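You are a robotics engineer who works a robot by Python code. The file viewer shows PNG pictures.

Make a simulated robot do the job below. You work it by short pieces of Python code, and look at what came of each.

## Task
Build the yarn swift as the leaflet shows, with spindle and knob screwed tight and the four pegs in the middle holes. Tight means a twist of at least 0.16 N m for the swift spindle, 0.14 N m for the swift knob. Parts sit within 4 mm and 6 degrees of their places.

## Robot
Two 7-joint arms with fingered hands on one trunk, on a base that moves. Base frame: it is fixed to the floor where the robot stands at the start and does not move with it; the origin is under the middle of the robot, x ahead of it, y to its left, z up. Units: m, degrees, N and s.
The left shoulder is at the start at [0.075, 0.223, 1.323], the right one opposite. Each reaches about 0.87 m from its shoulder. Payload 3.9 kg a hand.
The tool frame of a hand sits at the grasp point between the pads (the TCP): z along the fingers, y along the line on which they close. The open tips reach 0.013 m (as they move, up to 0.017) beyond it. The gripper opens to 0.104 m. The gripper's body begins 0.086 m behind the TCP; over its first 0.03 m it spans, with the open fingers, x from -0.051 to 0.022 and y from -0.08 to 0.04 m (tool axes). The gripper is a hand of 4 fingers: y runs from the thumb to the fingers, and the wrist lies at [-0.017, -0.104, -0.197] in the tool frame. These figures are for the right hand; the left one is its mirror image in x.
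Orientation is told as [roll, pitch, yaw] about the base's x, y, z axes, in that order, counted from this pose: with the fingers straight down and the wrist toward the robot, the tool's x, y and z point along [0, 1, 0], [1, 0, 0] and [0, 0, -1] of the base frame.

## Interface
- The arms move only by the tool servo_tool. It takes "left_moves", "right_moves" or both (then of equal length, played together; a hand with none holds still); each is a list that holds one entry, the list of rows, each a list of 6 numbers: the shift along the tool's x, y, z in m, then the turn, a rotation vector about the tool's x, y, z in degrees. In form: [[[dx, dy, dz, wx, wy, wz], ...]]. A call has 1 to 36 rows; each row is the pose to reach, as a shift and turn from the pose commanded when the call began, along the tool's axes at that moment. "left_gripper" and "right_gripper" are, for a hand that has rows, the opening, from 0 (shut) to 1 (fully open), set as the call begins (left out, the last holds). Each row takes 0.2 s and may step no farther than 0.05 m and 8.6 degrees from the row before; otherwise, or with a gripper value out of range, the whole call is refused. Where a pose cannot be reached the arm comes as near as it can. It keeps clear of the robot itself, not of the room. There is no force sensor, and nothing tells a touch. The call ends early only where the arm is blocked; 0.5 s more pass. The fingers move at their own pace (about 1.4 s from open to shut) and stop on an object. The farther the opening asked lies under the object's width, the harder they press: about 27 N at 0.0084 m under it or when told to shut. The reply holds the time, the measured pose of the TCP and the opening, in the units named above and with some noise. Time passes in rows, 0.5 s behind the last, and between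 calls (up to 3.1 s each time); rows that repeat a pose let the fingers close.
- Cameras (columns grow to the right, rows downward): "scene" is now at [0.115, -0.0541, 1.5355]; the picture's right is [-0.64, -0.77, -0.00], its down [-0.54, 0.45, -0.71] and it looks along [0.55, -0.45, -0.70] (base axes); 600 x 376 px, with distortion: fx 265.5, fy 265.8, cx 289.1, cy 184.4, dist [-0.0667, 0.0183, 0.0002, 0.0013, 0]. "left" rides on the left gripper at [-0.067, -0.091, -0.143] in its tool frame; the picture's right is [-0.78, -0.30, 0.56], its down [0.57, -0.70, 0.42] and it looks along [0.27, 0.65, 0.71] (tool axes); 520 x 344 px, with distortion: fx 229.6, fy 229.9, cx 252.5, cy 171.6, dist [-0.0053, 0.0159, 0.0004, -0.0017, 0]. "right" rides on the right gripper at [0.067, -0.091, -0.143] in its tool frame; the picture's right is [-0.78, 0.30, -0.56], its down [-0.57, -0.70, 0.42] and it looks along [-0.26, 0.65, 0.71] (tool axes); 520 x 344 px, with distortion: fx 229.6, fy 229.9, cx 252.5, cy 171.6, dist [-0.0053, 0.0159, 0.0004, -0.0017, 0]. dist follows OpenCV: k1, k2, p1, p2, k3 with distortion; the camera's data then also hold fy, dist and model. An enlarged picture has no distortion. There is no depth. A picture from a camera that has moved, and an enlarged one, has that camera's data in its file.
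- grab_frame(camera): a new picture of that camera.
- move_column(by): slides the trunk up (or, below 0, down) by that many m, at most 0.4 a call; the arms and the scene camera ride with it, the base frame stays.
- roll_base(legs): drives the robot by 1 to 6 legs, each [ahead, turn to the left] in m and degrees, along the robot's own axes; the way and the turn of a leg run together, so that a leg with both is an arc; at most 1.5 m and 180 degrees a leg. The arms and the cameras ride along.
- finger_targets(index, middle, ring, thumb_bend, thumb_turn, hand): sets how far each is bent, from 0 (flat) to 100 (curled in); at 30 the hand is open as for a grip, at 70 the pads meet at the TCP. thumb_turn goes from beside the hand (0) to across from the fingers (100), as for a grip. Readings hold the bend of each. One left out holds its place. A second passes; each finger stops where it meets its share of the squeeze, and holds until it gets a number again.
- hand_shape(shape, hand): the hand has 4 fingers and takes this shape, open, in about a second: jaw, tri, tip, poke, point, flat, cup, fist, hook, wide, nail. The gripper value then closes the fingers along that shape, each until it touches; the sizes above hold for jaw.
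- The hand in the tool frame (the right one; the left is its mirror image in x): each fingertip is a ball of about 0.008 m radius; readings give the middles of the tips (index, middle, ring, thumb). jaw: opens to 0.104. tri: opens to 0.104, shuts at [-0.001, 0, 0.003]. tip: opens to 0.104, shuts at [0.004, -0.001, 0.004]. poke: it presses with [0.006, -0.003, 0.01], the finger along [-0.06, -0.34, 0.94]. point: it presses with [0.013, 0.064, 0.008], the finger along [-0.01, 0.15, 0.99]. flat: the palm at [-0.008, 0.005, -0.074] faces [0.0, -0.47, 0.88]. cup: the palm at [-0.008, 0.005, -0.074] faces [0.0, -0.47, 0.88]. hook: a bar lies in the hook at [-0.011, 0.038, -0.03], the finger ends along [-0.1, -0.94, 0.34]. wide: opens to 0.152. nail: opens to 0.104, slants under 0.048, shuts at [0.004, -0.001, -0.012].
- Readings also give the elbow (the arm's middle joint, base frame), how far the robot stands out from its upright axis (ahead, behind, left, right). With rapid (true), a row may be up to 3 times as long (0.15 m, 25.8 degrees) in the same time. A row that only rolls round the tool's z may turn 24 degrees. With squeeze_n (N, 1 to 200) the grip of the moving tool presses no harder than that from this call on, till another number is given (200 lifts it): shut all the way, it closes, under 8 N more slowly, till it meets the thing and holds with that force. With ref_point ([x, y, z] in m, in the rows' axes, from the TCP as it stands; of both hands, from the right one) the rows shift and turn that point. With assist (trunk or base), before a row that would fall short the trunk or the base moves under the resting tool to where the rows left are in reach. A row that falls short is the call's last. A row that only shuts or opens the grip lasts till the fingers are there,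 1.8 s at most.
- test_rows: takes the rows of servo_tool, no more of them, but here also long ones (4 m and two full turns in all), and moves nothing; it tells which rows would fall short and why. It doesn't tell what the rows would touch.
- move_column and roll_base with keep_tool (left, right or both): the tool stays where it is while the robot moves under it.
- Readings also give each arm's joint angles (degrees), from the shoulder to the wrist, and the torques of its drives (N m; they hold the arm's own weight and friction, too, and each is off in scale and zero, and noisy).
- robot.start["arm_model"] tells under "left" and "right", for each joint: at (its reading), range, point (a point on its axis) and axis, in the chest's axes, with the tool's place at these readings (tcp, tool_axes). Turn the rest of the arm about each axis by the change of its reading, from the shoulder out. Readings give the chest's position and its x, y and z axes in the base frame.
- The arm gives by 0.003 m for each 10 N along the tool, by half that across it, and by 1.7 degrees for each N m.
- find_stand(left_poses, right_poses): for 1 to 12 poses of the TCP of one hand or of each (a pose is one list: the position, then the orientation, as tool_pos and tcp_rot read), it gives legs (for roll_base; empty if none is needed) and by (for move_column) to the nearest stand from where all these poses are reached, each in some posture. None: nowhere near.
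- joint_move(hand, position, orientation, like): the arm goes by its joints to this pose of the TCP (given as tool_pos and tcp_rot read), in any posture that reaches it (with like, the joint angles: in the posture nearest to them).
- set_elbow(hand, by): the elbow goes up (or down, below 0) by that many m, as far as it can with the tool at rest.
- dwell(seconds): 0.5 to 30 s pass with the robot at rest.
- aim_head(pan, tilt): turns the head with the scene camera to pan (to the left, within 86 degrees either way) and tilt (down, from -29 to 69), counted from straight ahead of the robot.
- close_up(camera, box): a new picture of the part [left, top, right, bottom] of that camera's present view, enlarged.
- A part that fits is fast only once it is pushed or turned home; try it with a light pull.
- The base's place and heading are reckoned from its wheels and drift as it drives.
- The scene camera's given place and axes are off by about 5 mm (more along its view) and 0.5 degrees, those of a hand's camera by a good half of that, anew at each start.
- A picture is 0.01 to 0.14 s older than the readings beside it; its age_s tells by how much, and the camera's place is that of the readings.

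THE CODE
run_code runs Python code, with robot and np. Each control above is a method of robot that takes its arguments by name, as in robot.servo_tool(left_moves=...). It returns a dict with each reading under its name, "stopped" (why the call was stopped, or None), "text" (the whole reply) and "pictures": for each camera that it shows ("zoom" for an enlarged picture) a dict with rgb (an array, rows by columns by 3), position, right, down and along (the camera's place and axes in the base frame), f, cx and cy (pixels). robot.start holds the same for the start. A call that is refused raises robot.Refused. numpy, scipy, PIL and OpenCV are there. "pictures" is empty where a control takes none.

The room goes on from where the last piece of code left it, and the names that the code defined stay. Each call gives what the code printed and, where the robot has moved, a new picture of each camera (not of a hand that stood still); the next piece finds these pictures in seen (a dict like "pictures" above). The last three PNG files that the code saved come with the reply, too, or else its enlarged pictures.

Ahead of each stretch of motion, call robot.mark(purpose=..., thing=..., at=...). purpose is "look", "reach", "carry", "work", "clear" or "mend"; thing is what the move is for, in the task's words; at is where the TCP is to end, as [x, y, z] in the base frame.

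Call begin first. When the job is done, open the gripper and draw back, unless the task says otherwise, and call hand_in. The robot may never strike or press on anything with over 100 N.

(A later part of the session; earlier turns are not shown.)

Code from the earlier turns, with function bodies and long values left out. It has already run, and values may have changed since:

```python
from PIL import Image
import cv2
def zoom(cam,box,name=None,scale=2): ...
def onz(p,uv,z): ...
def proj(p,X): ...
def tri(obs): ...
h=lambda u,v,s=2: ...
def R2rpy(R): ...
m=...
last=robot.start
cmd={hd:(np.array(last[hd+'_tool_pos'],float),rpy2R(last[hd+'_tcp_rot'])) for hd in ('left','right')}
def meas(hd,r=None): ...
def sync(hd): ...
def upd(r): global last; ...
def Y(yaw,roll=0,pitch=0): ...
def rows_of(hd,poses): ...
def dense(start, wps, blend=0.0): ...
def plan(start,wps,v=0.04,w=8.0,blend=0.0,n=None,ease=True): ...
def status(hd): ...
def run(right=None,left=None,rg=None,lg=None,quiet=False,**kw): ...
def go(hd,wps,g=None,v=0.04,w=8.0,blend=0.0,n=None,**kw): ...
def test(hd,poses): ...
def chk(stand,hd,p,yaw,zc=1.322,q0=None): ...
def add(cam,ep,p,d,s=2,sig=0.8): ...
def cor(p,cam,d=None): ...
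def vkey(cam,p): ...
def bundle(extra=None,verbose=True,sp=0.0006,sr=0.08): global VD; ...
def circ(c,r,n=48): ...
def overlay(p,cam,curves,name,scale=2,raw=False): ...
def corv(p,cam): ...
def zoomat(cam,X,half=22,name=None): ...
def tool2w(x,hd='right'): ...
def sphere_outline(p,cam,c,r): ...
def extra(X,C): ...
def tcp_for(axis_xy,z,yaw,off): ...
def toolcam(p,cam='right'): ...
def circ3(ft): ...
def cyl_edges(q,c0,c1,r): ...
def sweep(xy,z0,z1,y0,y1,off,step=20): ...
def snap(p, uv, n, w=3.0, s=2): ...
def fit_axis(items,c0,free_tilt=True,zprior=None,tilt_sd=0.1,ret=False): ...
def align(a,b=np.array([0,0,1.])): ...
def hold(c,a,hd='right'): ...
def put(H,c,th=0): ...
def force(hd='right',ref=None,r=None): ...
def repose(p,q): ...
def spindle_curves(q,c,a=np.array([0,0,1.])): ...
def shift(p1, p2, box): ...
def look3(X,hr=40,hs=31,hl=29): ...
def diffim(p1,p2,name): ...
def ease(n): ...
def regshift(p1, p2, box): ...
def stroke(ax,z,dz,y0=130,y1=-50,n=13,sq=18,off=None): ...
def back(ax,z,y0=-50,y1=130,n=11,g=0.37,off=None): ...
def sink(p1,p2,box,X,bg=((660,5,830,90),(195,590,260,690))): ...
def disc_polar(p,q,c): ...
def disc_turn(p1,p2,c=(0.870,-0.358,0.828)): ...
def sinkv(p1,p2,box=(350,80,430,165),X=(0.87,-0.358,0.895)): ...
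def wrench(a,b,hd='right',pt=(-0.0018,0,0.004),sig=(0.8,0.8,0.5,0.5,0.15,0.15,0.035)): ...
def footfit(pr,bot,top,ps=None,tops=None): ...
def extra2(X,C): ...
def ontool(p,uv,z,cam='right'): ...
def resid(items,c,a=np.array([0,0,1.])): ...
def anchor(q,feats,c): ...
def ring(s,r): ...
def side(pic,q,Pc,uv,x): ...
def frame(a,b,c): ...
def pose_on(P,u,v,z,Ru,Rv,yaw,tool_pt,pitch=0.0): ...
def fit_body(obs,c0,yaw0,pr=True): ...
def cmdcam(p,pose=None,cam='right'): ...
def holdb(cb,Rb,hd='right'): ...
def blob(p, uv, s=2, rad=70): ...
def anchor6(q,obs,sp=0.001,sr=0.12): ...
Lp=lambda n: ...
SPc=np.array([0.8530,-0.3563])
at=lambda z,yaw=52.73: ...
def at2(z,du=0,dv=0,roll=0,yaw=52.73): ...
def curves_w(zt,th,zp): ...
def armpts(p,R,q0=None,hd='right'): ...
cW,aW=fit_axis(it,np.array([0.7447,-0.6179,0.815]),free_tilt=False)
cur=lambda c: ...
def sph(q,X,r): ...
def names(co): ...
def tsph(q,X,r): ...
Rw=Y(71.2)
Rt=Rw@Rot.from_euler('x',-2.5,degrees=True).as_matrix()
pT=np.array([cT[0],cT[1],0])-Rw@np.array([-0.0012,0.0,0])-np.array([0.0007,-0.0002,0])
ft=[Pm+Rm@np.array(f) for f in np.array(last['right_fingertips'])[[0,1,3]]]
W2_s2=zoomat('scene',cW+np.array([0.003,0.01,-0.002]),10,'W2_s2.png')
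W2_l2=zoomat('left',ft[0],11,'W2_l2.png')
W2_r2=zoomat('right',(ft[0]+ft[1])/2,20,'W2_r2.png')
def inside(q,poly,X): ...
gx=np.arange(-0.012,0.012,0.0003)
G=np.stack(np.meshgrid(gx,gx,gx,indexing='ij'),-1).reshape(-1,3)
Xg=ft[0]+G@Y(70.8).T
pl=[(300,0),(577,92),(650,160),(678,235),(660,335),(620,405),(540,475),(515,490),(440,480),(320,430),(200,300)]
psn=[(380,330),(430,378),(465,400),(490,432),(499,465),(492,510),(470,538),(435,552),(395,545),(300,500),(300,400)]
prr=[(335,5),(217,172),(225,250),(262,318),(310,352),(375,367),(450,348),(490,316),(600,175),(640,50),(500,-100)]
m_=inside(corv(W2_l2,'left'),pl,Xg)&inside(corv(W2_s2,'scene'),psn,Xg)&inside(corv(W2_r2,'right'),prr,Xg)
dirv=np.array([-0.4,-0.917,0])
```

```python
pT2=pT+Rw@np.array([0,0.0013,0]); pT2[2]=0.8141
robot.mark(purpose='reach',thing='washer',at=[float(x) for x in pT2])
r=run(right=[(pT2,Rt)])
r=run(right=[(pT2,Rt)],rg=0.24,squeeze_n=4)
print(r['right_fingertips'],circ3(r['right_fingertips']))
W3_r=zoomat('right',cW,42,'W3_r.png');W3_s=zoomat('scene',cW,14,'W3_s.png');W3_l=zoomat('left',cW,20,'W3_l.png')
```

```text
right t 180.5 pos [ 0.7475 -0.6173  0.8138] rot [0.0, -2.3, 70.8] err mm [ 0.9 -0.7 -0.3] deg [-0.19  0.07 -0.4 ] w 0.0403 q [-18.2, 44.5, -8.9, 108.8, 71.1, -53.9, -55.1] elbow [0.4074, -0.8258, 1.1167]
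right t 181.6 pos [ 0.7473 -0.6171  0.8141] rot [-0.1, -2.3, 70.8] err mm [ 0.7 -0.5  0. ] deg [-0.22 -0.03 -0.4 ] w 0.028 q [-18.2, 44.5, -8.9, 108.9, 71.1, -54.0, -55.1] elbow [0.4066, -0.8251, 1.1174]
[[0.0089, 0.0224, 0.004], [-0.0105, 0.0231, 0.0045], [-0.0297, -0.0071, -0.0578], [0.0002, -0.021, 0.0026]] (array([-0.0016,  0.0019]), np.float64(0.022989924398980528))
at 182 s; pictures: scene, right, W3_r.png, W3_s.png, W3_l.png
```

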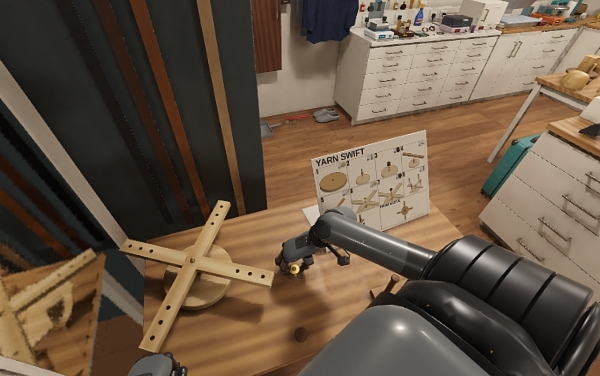

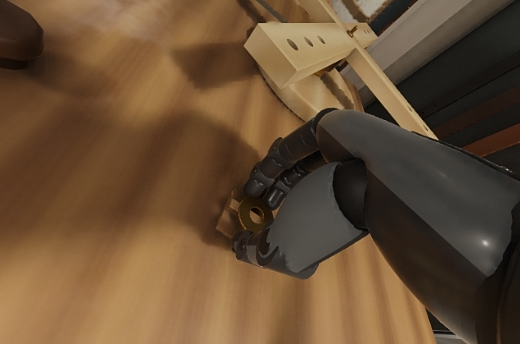

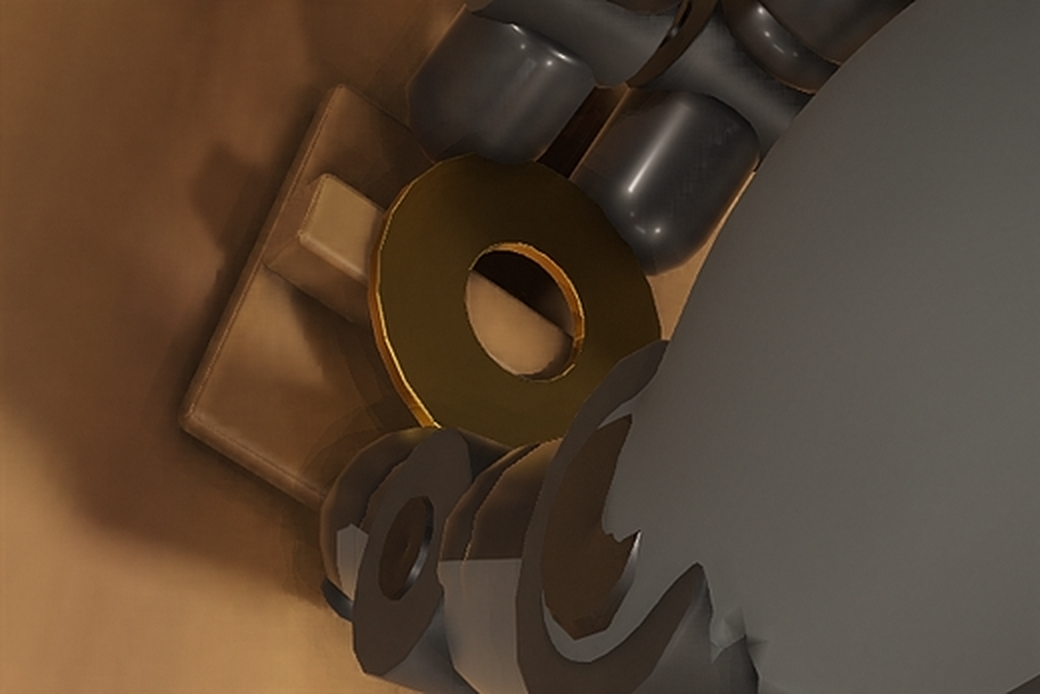

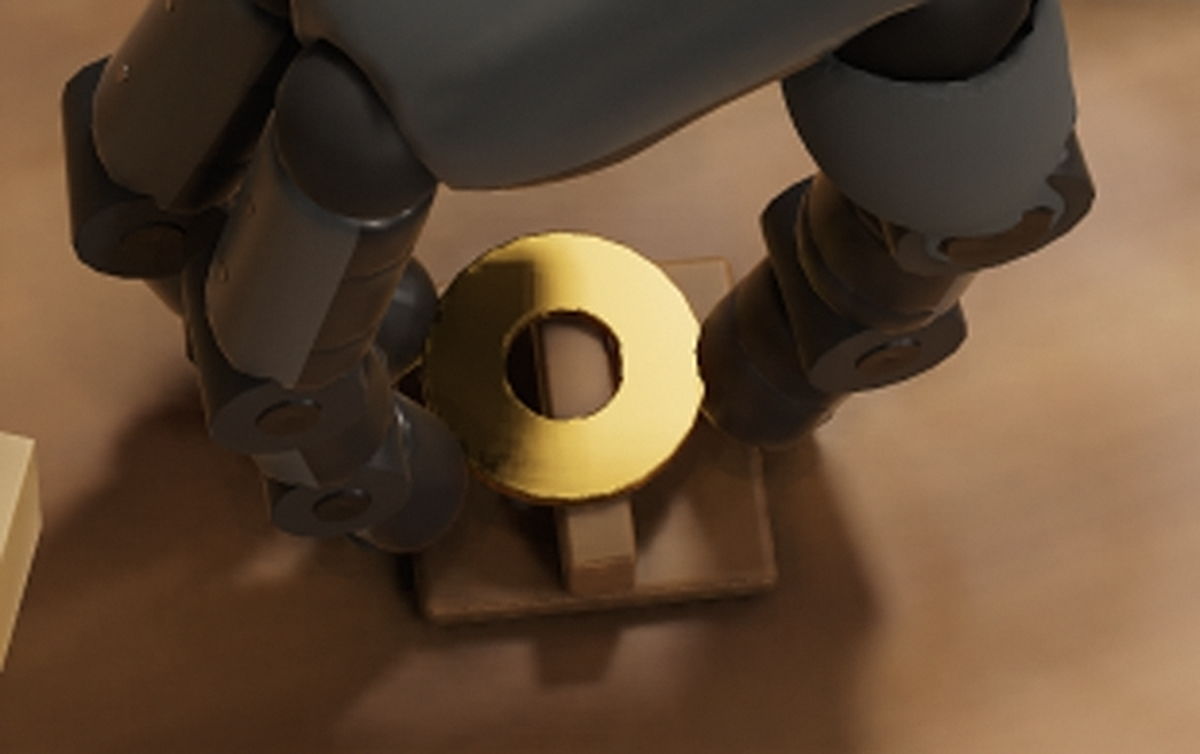

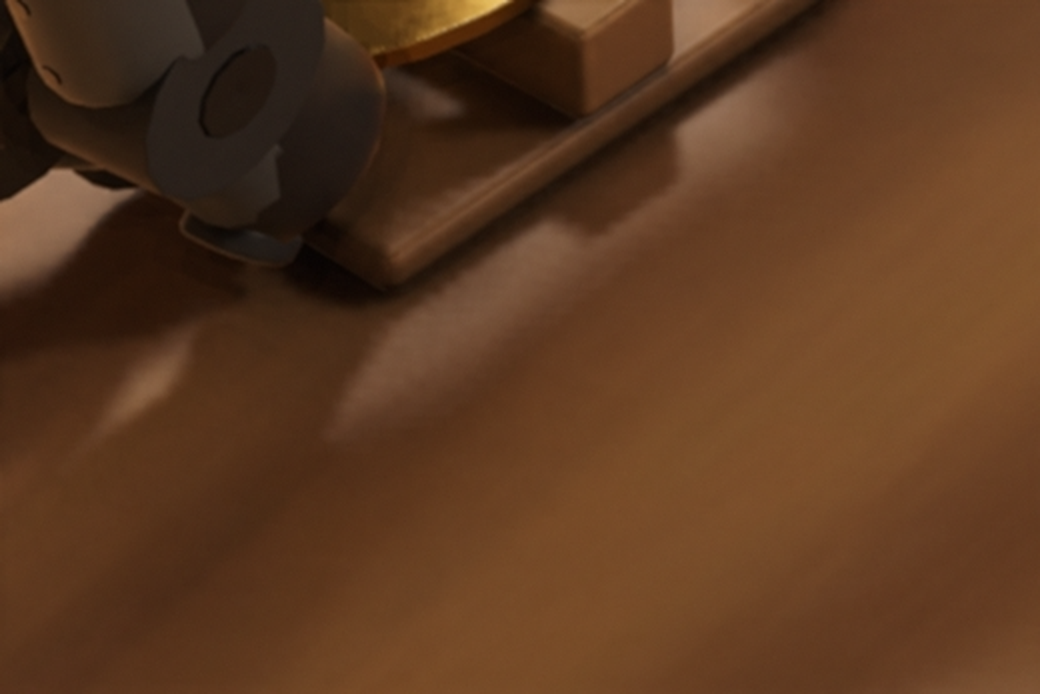

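```python
hov=tcp_for(SPc[:2],0.926,75,(-0.002,0.001))
robot.mark(purpose='carry',thing='washer',at=[float(x) for x in hov[0]])
ps=[(pT2+np.array([0,0,dz]),Rt) for dz in (0.003,0.009,0.017,0.028,0.04)]
r=run(right=ps)
print(r['right_fingertips'],r['right_grip_width'])
W4_r=zoomat('right',cmd['right'][0],36,'W4_r.png');W4_s=zoomat('scene',cmd['right'][0],14,'W4_s.png')
```

```text
right t 183.6 pos [ 0.7483 -0.6166  0.8543] rot [0.0, -2.4, 71.3] err mm [ 1.7 -0.   0.2] deg [-0.09  0.03  0.1 ] w 0.0275 q [-20.0, 47.3, -5.7, 115.0, 72.1, -56.7, -51.2] elbow [0.4013, -0.8343, 1.1295]
[[0.0091, 0.0217, 0.004], [-0.0108, 0.0217, 0.0039], [-0.03, -0.0059, -0.0603], [0.0, -0.02, 0.0013]] 0.0275
at 184 s; pictures: scene, right, W4_r.png, W4_s.png
```

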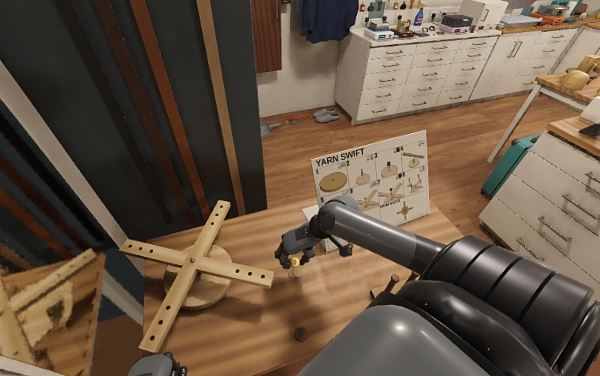

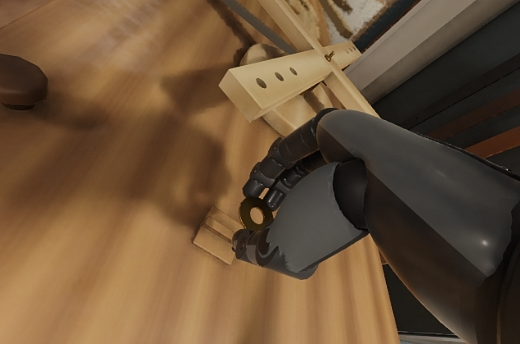

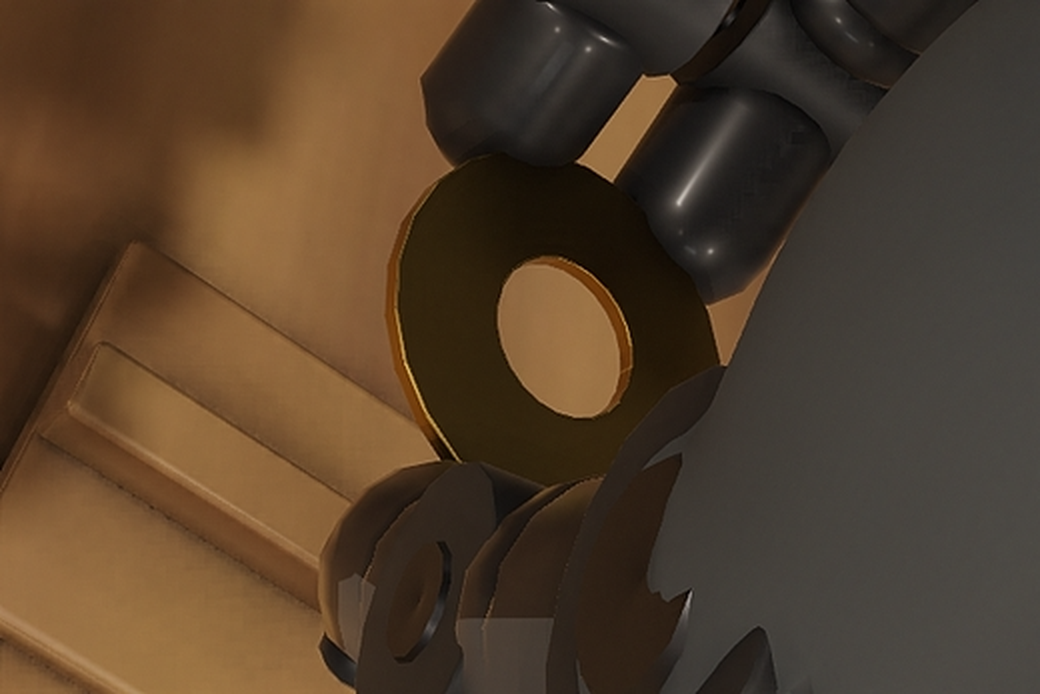

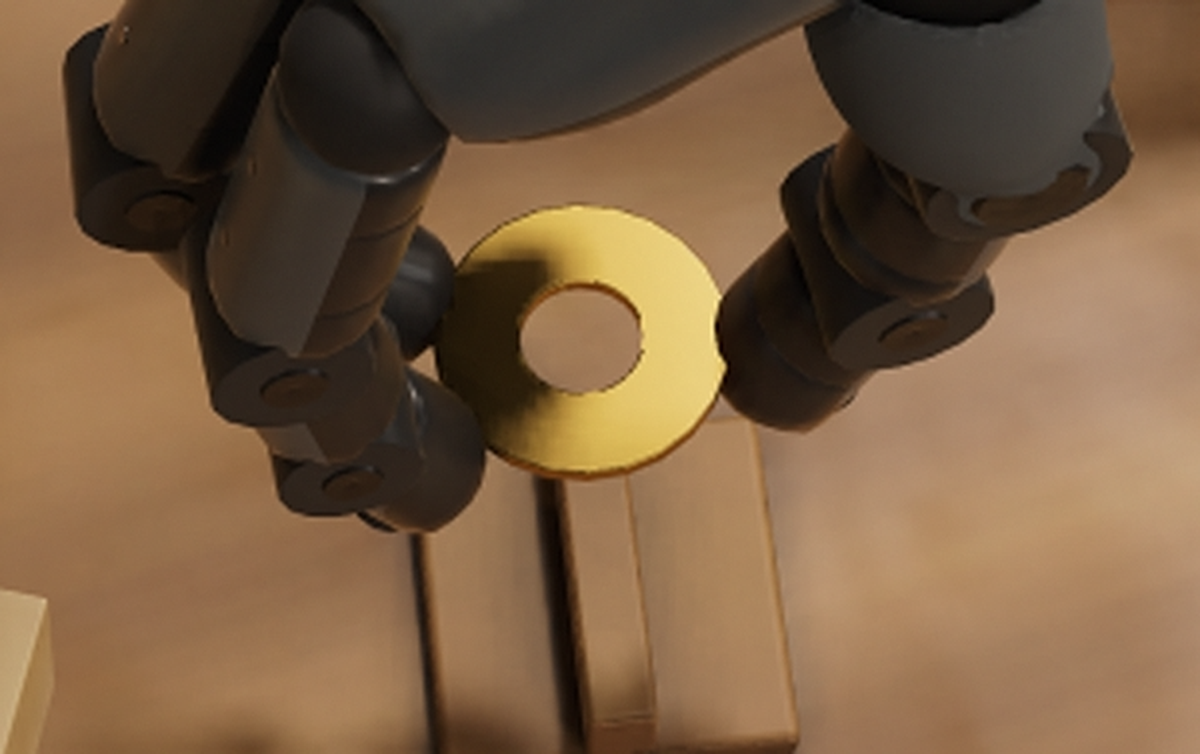

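```python
def wfit(pr,ro,ri,ps_,so,sc,c0=None,pl=None,lo=()):
    q1=cmdcam(pr,meas('right')); it=[(q1,h(*uv),'c',0.016,0) for uv in ro]+[(q1,h(*uv),'c',0.00655,0) for uv in ri]
    if ps_ is not None:
        q2=corv(ps_,'scene'); it+=[(q2,h(*uv),'c',0.016,0) for uv in so]+[(q2,h(*sc),'p',0,0)]
    if pl is not None:
        q3=corv(pl,'left'); it+=[(q3,h(*uv),'c',0.016,0) for uv in lo]
    Pm,Rm=meas('right'); c,a=fit_axis(it,Pm if c0 is None else c0,free_tilt=True,tilt_sd=1)
    print('in tool mm',np.round(Rm.T@(c-Pm)*1000,1),'normal',np.round(np.degrees(Rm.T@a)[:2],1)); return c,a
ro=[(455,167),(415,208),(400,265),(400,320),(412,385),(445,440),(612,183),(660,240),(700,295),(719,355)]
ri=[(545,256),(512,272),(498,315),(508,365),(545,405),(585,417),(622,398),(633,355),(620,305),(585,268)]
cH,aH=wfit(W4_r,ro,ri,W4_s,[(580,206),(650,222),(700,265),(700,412),(640,460),(580,471),(510,452),(470,250),(520,218)],(581,338))
cH1,aH1=wfit(W4_r,ro,ri,None,None,None)
```

```text
axis pt [ 0.7502 -0.6158  0.8553] +- [0.21 0.15 0.29] tilt deg [1.39 1.64] +- [0.59 0.75] res [ 0.4  1.4 -0.1 -0.2  1.9  0.1 -0.1 -4.2 -0.8 -0.6  1.3  1.5  1.1  2.   0.6 -0.4 -0.3 -0.2  1.   1.   2.5  1.7 -0.5 -4.5 -4.3 -4.7 -5.4  2.5  2.5
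 -2.4  0.9 -1.4  0.   0. ]
in tool mm [-1.6  1.4 -0.9] normal [-0.8  4.4]
axis pt [ 0.7497 -0.616   0.8558] +- [0.85 0.66 1.24] tilt deg [1.72 1.74] +- [0.85 0.8 ] res [-0.7  0.3 -0.9 -0.8  1.4 -0.2 -0.1 -3.7 -0.2  0.2  0.8  0.6  0.4  1.5  0.4 -0.2  0.4  0.5  1.5  1.   0.   0. ]
in tool mm [-1.2  1.1 -1.4] normal [-1.1  4.6]
at 184 s; pictures: none, as the robot has not moved
```

```python
Pm,Rm=meas('right')
oW=np.array([-0.0015,0.0013,-0.001]); nW=np.radians([-0.9,4.5,0]);nW[2]=-1;nW/=np.linalg.norm(nW)
def wpose(c,yaw):
    Ry=Y(yaw); Rr=align(Ry@nW)@Ry; return (np.array(c,float)-Rr@oW-np.array([0.0008,-0.0003,0.0003]),Rr)
hv=wpose([SPc[0],SPc[1],0.9165],75)
print(hv, R2rpy(hv[1]))
robot.mark(purpose='carry',thing='washer',at=[float(x) for x in hv[0]])
wps=[(np.array([0.750,-0.614,0.935]),cmd['right'][1]),(np.r_[hv[0][:2],0.935],hv[1]),hv]
r=go('right',wps,v=0.035,blend=0.02)
print(r['right_fingertips'],r['right_grip_width'])
X_=np.array([SPc[0],SPc[1],0.905])
W5_r=zoomat('right',X_,40,'W5_r.png');W5_s=zoomat('scene',X_,14,'W5_s.png');W5_l=zoomat('left',X_,16,'W5_l.png')
```

```text
(array([ 0.8505, -0.3568,  0.9151]), array([[-0.9656,  0.2574,  0.0354],
       [ 0.2594,  0.9631,  0.0716],
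       [-0.0157,  0.0783, -0.9968]])) [-0.8999 -4.4902 75.0353]
right t 186.4 pos [ 0.8516 -0.3576  0.9152] rot [-1.1, -4.6, 75.1] err mm [ 1.1 -0.8  0.1] deg [ 0.05 -0.22  0.05] w 0.0242 q [19.5, 29.6, -31.4, 100.0, 51.6, -60.7, -25.6] elbow [0.5663, -0.7049, 1.0878]
[[0.0093, 0.0196, 0.0041], [-0.0112, 0.0193, 0.0044], [-0.0303, -0.0069, -0.0539], [0.0004, -0.0207, 0.0037]] 0.0242
at 186 s; pictures: scene, right, W5_r.png, W5_s.png, W5_l.png
```

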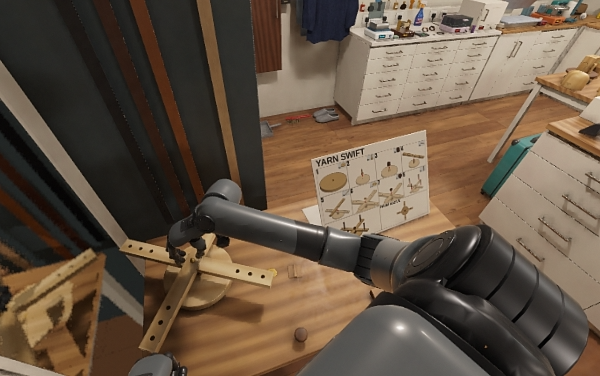

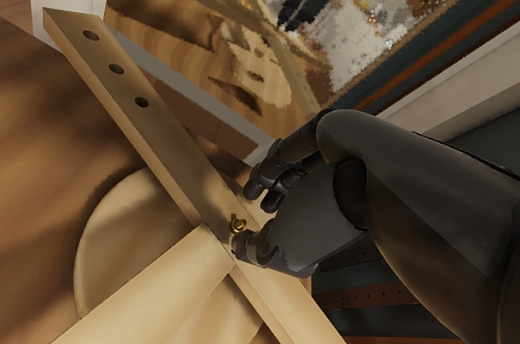

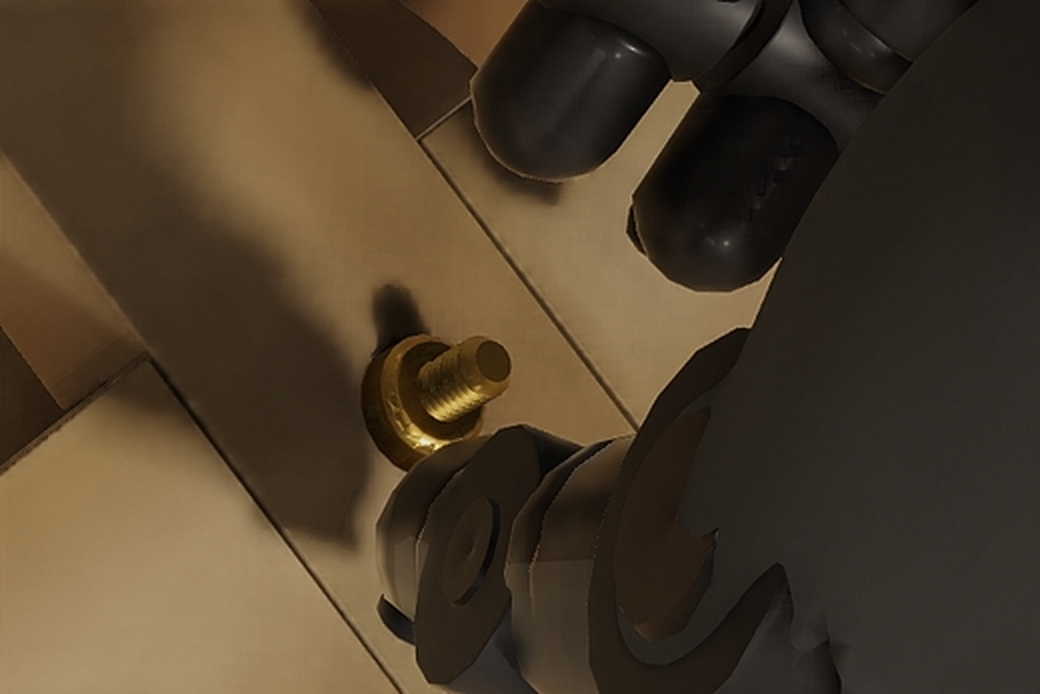

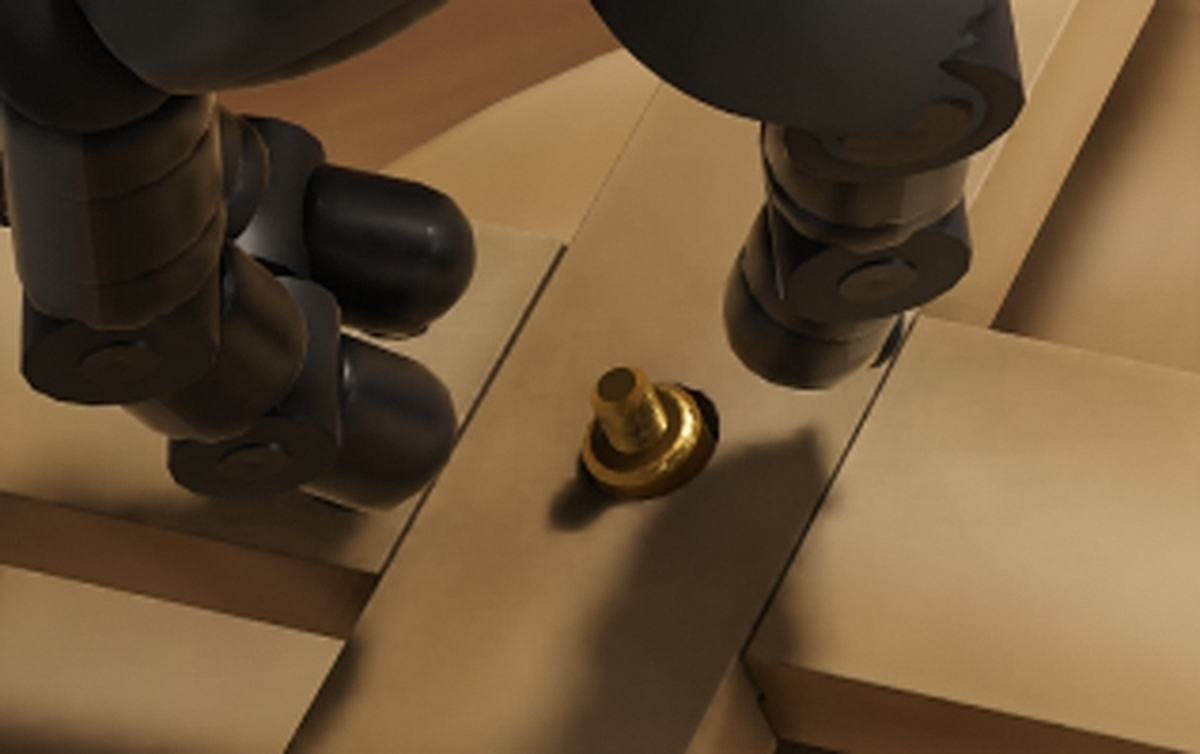

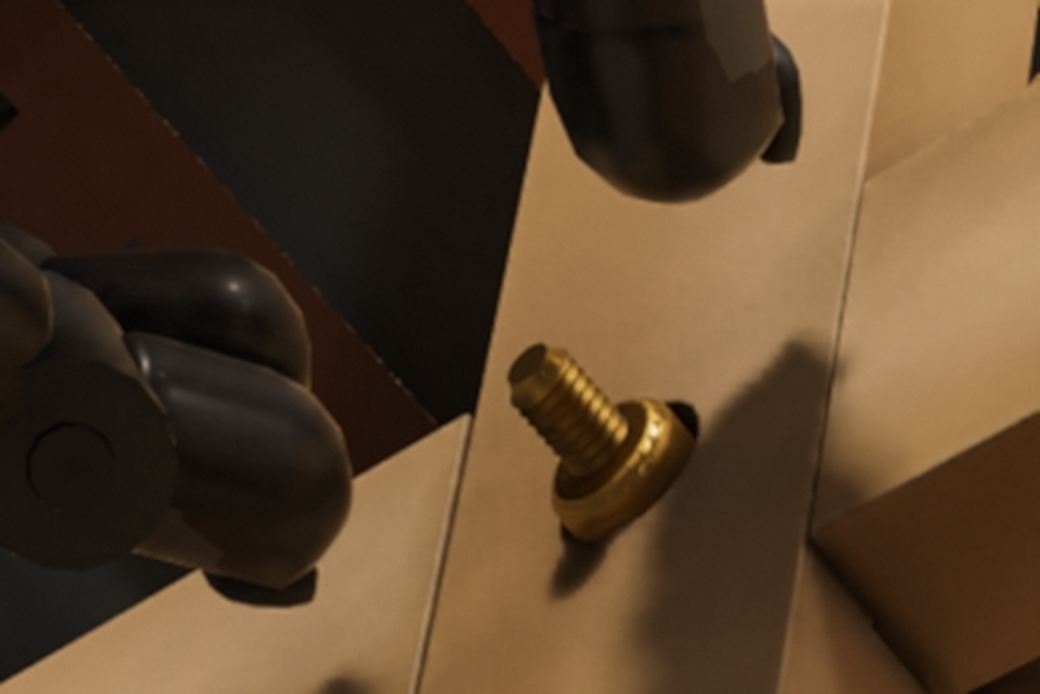

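```python
W6_s=zoom('scene',[240,250,320,300],'W6_s.png')
p=robot.grab_frame(camera='left')['pictures']['left']
Image.fromarray(p['rgb']).resize((1040,688),Image.LANCZOS).save('W6_lf.png')
print(onz(corv(seen['scene'],'scene'),(272,273),0.804))
```

```text
[ 0.7717 -0.5545  0.804 ]
at 186 s; pictures: W6_s.png, W6_lf.png
```

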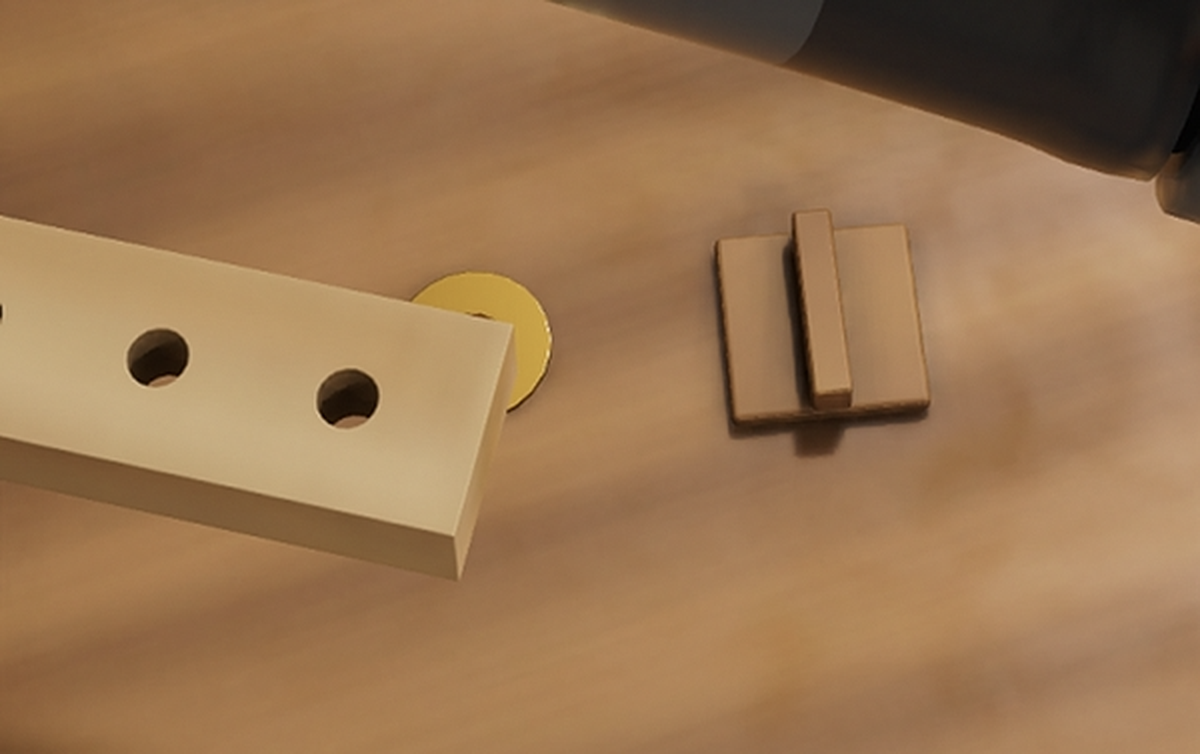

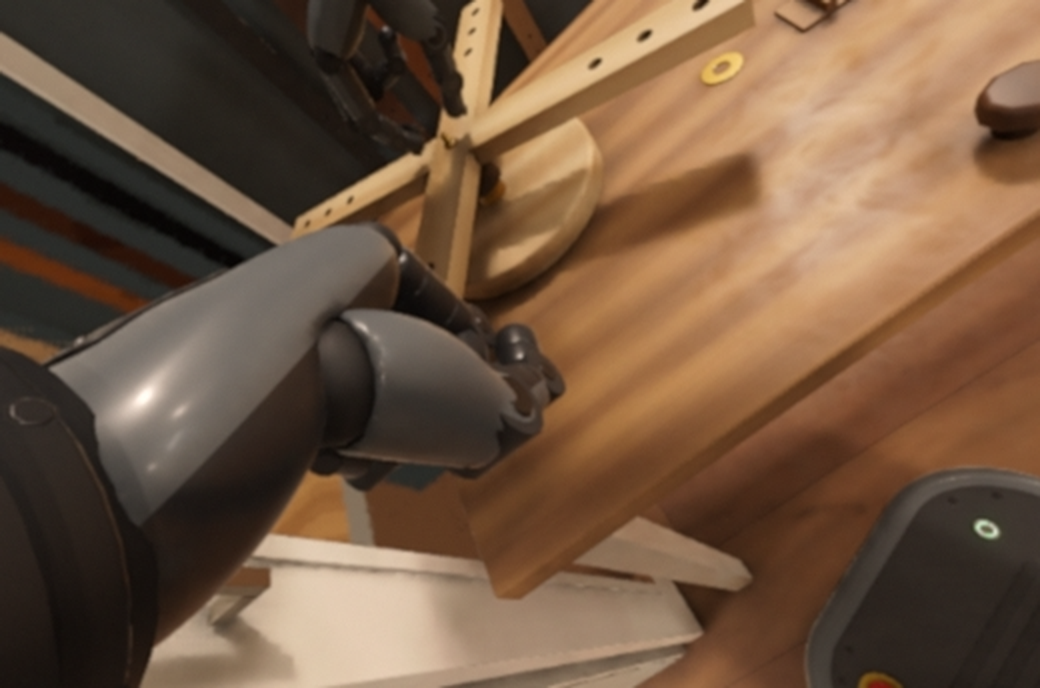

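```python
X_=np.array([0.772,-0.552,0.804])
W6_l=zoomat('left',X_,14,'W6_l.png');W6_s2=zoomat('scene',X_,10,'W6_s2.png')
it=[]
q1=cmdcam(W5_r,meas('right'));q2=corv(W5_s,'scene');q3=corv(W5_l,'left')
tp=tri([(q1,h(493,361)),(q2,h(617,384)),(q3,h(528,363))]);print('tip top',tp)
c_=tp[0]
cv=[circ(c_,0.0022),circ(c_-[0,0,0.001],0.003),circ(c_-[0,0,0.010],0.003),circ(c_-[0,0,0.010],0.005),circ(c_-[0,0,0.011],0.006),circ(c_-[0,0,0.0135],0.006)]
overlay(q1,'right',cv,'o1.png',raw=True)
```

```text
tip top (array([ 0.8518, -0.3568,  0.9034]), [1.6, 0.6, 1.2])
at 186 s; pictures: W6_l.png, W6_s2.png, o1.png
```

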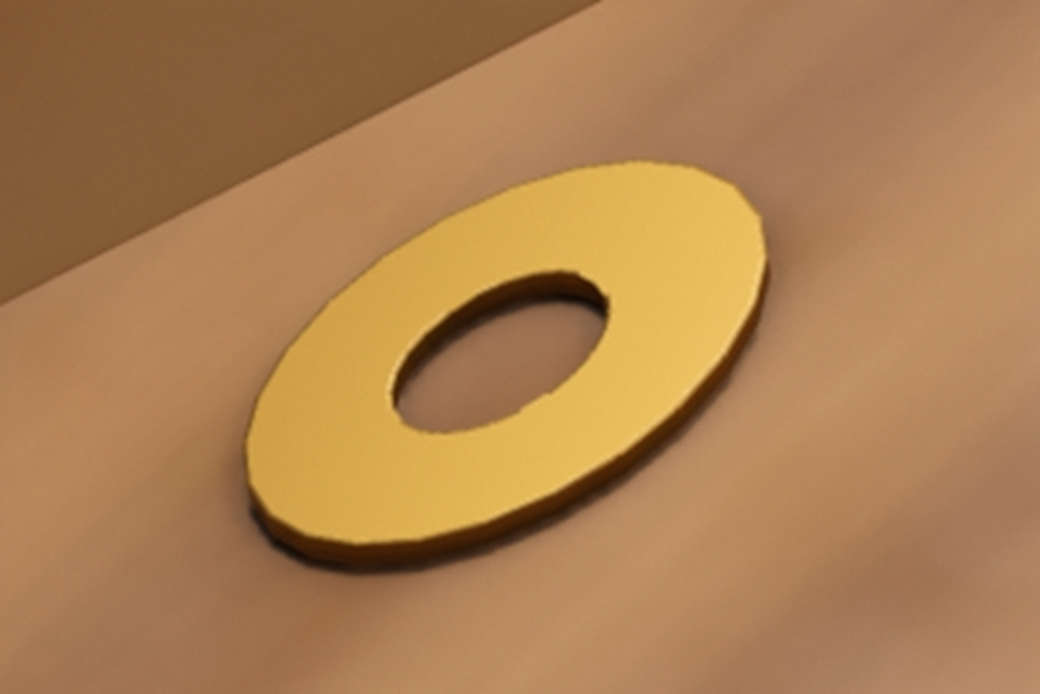

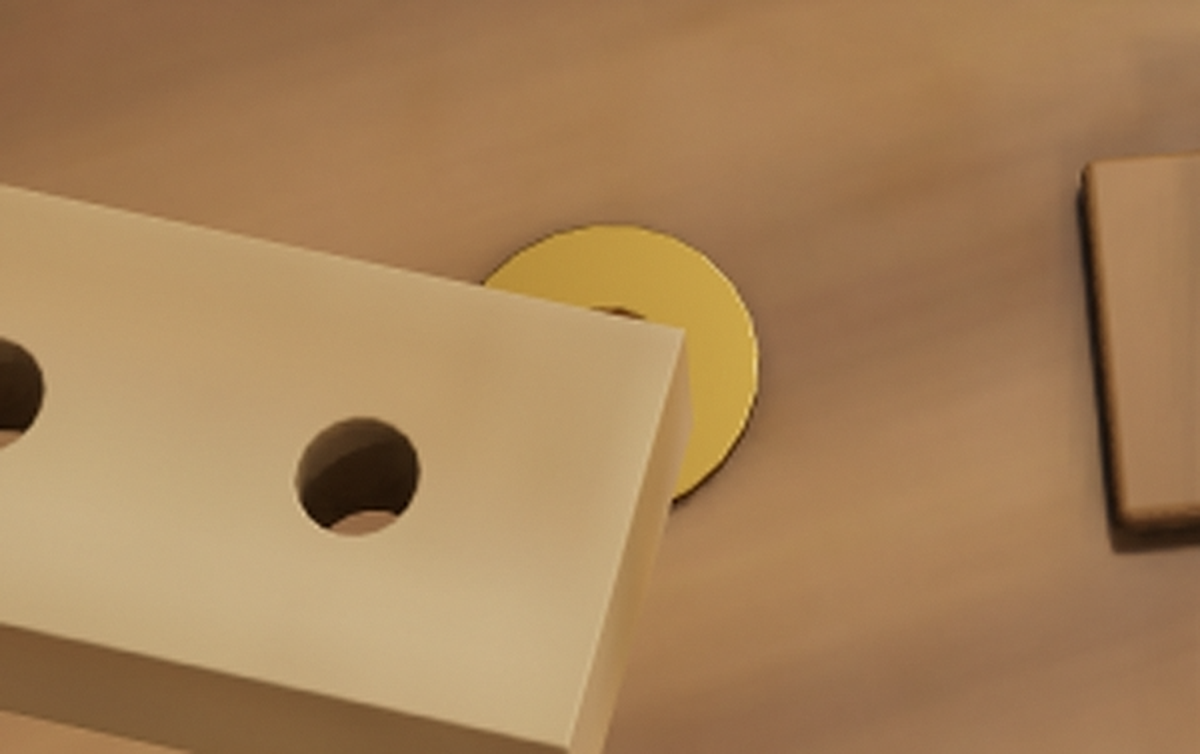

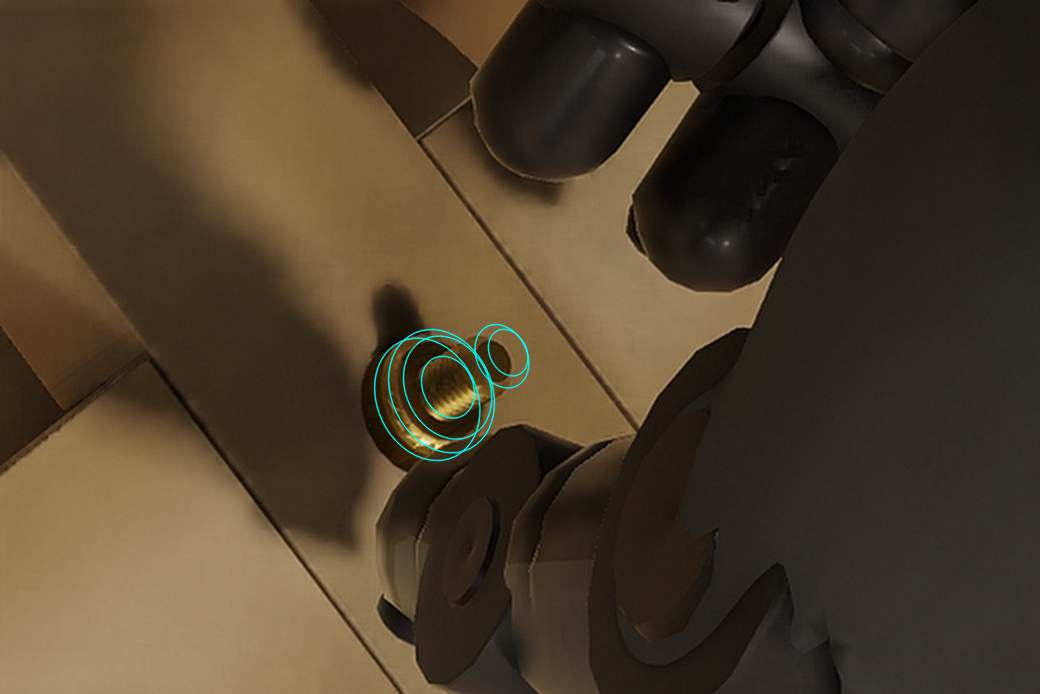

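```python
ql=corv(W6_l,'left');qs=corv(W6_s2,'scene')
it=[(ql,h(*uv),'c',0.016,0) for uv in [(640,161),(735,185),(765,250),(725,355),(620,455),(490,520),(375,543),(280,520),(246,450),(290,345),(380,258),(500,192)]]
it+=[(ql,h(*uv),'c',0.00655,0) for uv in [(560,270),(607,300),(585,365),(520,410),(440,433),(390,395),(425,332),(490,288)]]
it+=[(qs,h(*uv),'c',0.016,0) for uv in [(490,278),(540,241),(615,225),(690,247),(742,300),(757,370),(735,445),(685,492)]]
cW,_=fit_axis(it,np.array([0.772,-0.552,0.804]),free_tilt=False)
# arm end corners
for uv in [(513,324),(453,536)]: print(onz(corv(W6_s,'scene'),h(*uv),0.8905))
print(onz(corv(W6_s,'scene'),h(0,216),0.8905))
A0=onz(corv(W6_s,'scene'),h(513,324),0.8905);A1=onz(corv(W6_s,'scene'),h(0,216),0.8905);dA=(A0-A1)/np.linalg.norm(A0-A1)
print('arm dir',np.degrees(np.arctan2(dA[1],dA[0])),'washer from edge',np.cross(dA,cW-A0)[2],'along past the end',(cW-A0)@dA)
```

```text
axis pt [ 0.7727 -0.5513  0.8043] +- [0.3  0.23 0.28] tilt deg [-0. -0.] +- [0. 0.] res [-1.  -1.8 -2.6 -0.8  0.3 -0.1 -0.2 -0.5 -0.2  0.5  0.7  0.   0.6 -1.1  0.8  0.1  1.2  2.   1.1  0.7 -4.5 -2.7 -0.6  1.   2.8  2.9  3.7  2.1 -0.
 -0. ]
[ 0.7303 -0.5471  0.8905]
[ 0.6989 -0.5226  0.8905]
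[ 0.7898 -0.4707  0.8905]
arm dir -127.90412740022776 washer from edge 0.03607419971037706 along past the end -0.02273904066813704
at 186 s; pictures: none, as the robot has not moved
```

```python
hv=tcp_for(cW[:2],0.905,52,(0.004,-0.001))
robot.mark(purpose='mend',thing='washer',at=[float(hv[0][0]),float(hv[0][1]),0.83])
wps=[(cmd['right'][0]+np.array([-0.004,-0.015,0.018]),cmd['right'][1]),(np.r_[hv[0][:2]+[0.012,0.012],0.93],hv[1]),hv]
r=go('right',wps,v=0.045,blend=0.02)
r=upd(robot.hand_shape(shape='nail',hand='right'));print(r['right_fingertips'],r['right_grip_width'],r['right_bend'])
r=go('right',[(np.r_[hv[0][:2],0.828],hv[1])],g=0.41,v=0.02,squeeze_n=200)
print(r['right_fingertips'],r['right_grip_width'],r['right_bend'])
X_=cW+np.array([0,0,0.012])
W7_r=zoomat('right',X_,48,'W7_r.png');W7_s=zoomat('scene',X_,18,'W7_s.png');W7_l=zoomat('left',X_,26,'W7_l.png')
```

```text
right t 188.2 pos [ 0.7773 -0.553   0.9048] rot [-0.1, -0.2, 52.0] err mm [ 0.8 -0.  -0.2] deg [ 0.1 -0.2 -0. ] w 0.0242 q [-14.9, 42.3, -12.7, 124.2, 43.9, -58.1, -12.8] elbow [0.4178, -0.8116, 1.107]
[[0.0119, 0.0584, 0.0028], [-0.0114, -0.0027, -0.0435], [-0.0303, -0.0069, -0.0539], [0.0009, -0.0567, 0.0019]] 0.0974 [31.0, 91.0, 95.0, 34.0, 98.0]
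right t 190.9 pos [ 0.7784 -0.5545  0.8285] rot [-0.1, -0.1, 52.0] err mm [ 1.9 -1.5  0.5] deg [ 0.02 -0.14 -0.  ] w 0.0399 q [-13.6, 38.6, -18.4, 112.4, 41.8, -49.1, -18.3] elbow [0.4146, -0.7987, 1.0896]
[[0.0107, 0.0249, -0.013], [-0.0104, -0.0046, -0.0464], [-0.0307, -0.0072, -0.0549], [0.0012, -0.0281, -0.0124]] 0.0399 [69.0, 94.0, 96.0, 41.0, 100.0]
at 191 s; pictures: scene, right, W7_r.png, W7_s.png, W7_l.png
```

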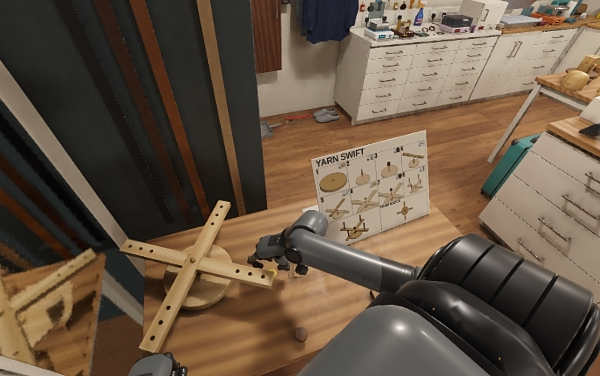

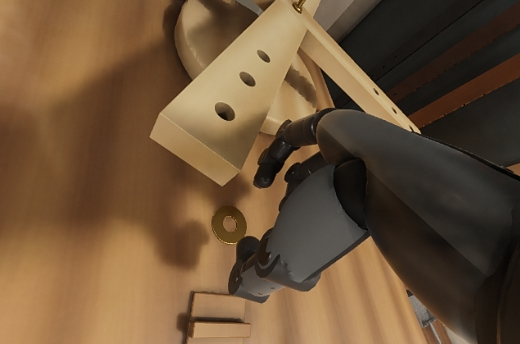

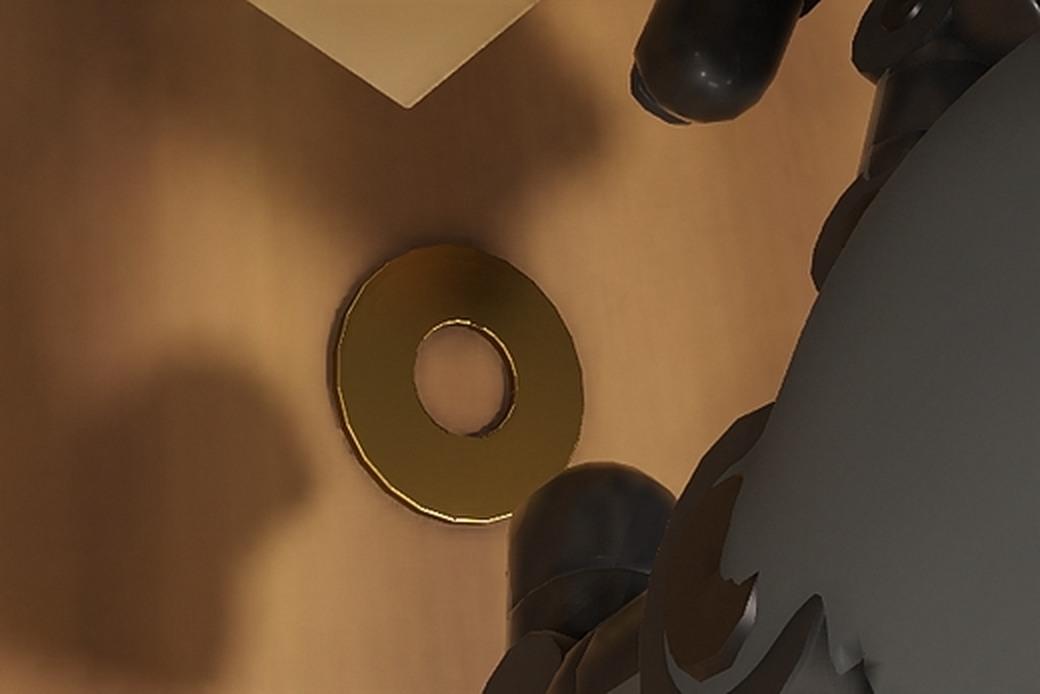

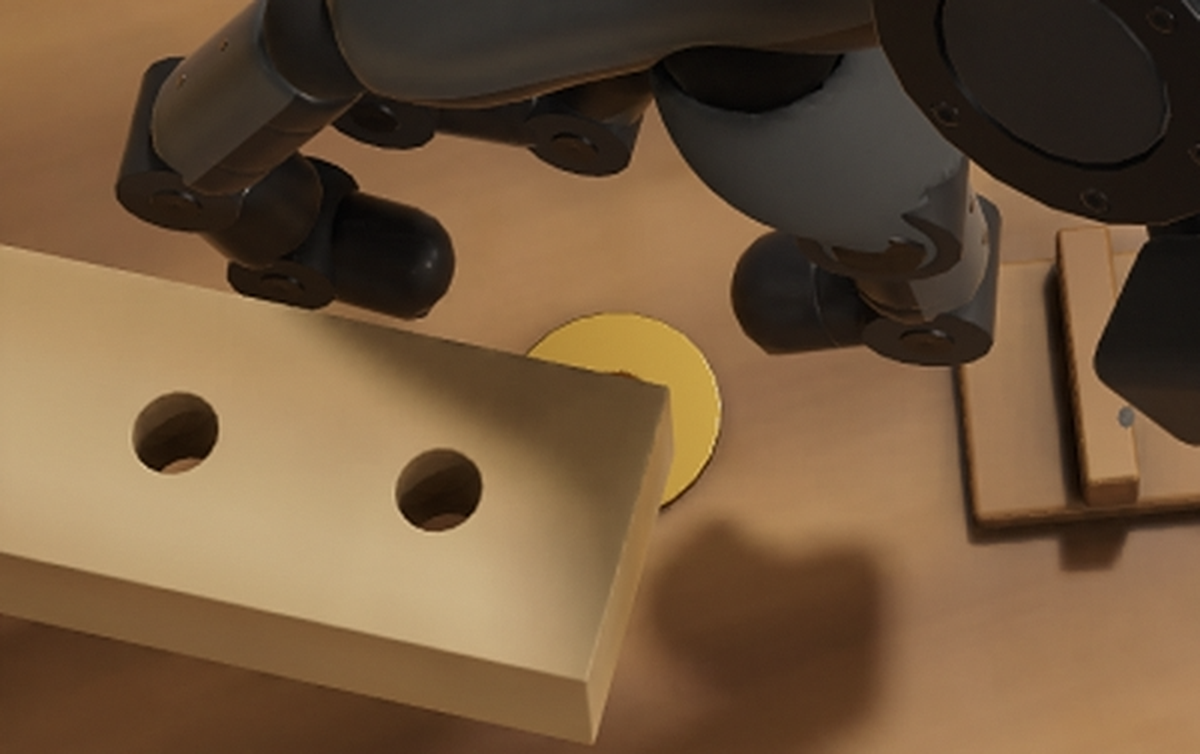

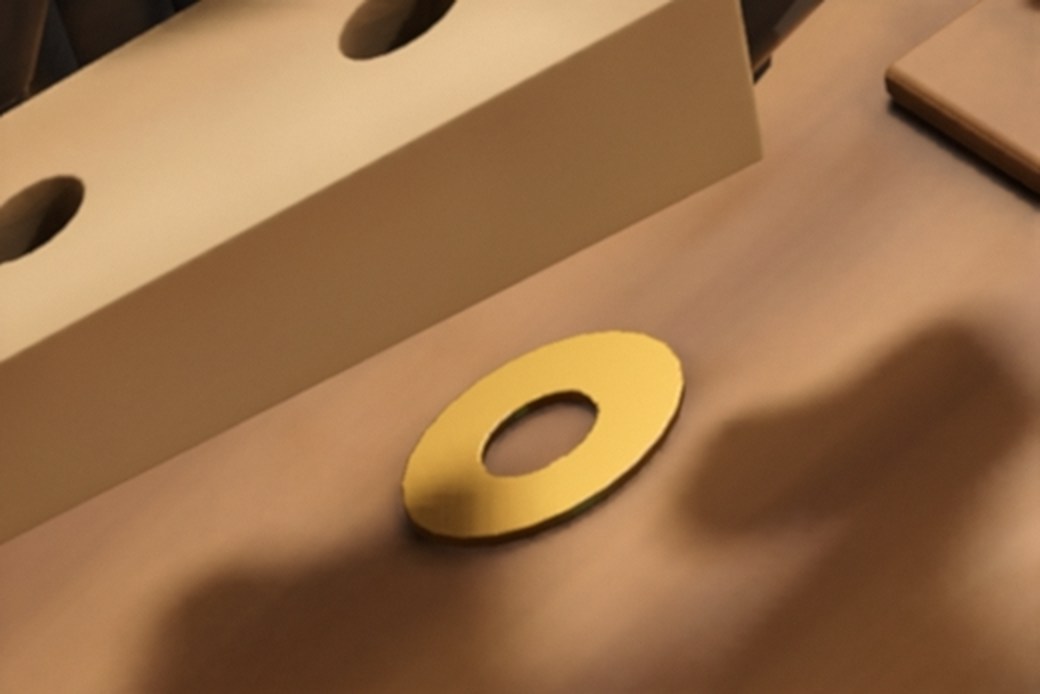

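```python
Pm,Rm=meas('right')
q1=cmdcam(W7_r,meas('right'))
ro=[(445,243),(385,262),(350,310),(338,370),(350,430),(400,495),(470,521),(572,460),(583,400),(568,335),(515,270)]
ri=[(460,321),(425,335),(414,378),(432,420),(472,437),(508,420),(516,380),(497,337)]
it=[(q1,h(*uv),'c',0.016,0) for uv in ro]+[(q1,h(*uv),'c',0.00655,0) for uv in ri]
cR,_=fit_axis(it,cW,free_tilt=False,zprior=(0.8043,0.0001))
print('washer in tool',np.round(Rm.T@(cR-Pm)*1000,1),'other cams',np.round(Rm.T@(cW-Pm)*1000,1))
qs=corv(W7_s,'scene')
for n_,a_,b_ in (('index nail corner',(688,123),(420,317)),):
    X_,e_=tri([(q1,h(*a_)),(qs,h(*b_))]); print(n_,np.round(Rm.T@(X_-Pm)*1000,1),e_)
ft=[Pm+Rm@np.array(f) for f in np.array(last['right_fingertips'])[[0,3]]]
overlay(q1,'right',[circ(cR,0.016)]+[sph(q1,f,0.008) for f in ft],'o1.png',raw=True)
overlay(W7_s,'scene',[circ(cR,0.016)]+[sph(qs,f,0.008) for f in ft],'o2.png')
```

```text
axis pt [ 0.771  -0.5529  0.8043] +- [0.13 0.11 0.1 ] tilt deg [0. 0.] +- [0. 0.] res [-0.4 -0.1 -1.4 -1.1 -0.7 -0.9 -1.4 -0.4 -1.5 -2.1 -2.4  0.2  1.   0.2  0.6  0.2  1.1 -0.1  0.5  0.   0.  -0.2]
washer in tool [ 6.9 -3.4 24.2] other cams [ 6.5 -1.  24.2]
index nail corner [ 6.1 25.   0.6] [3.2, 3.2]
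at 191 s; pictures: o1.png, o2.png
```

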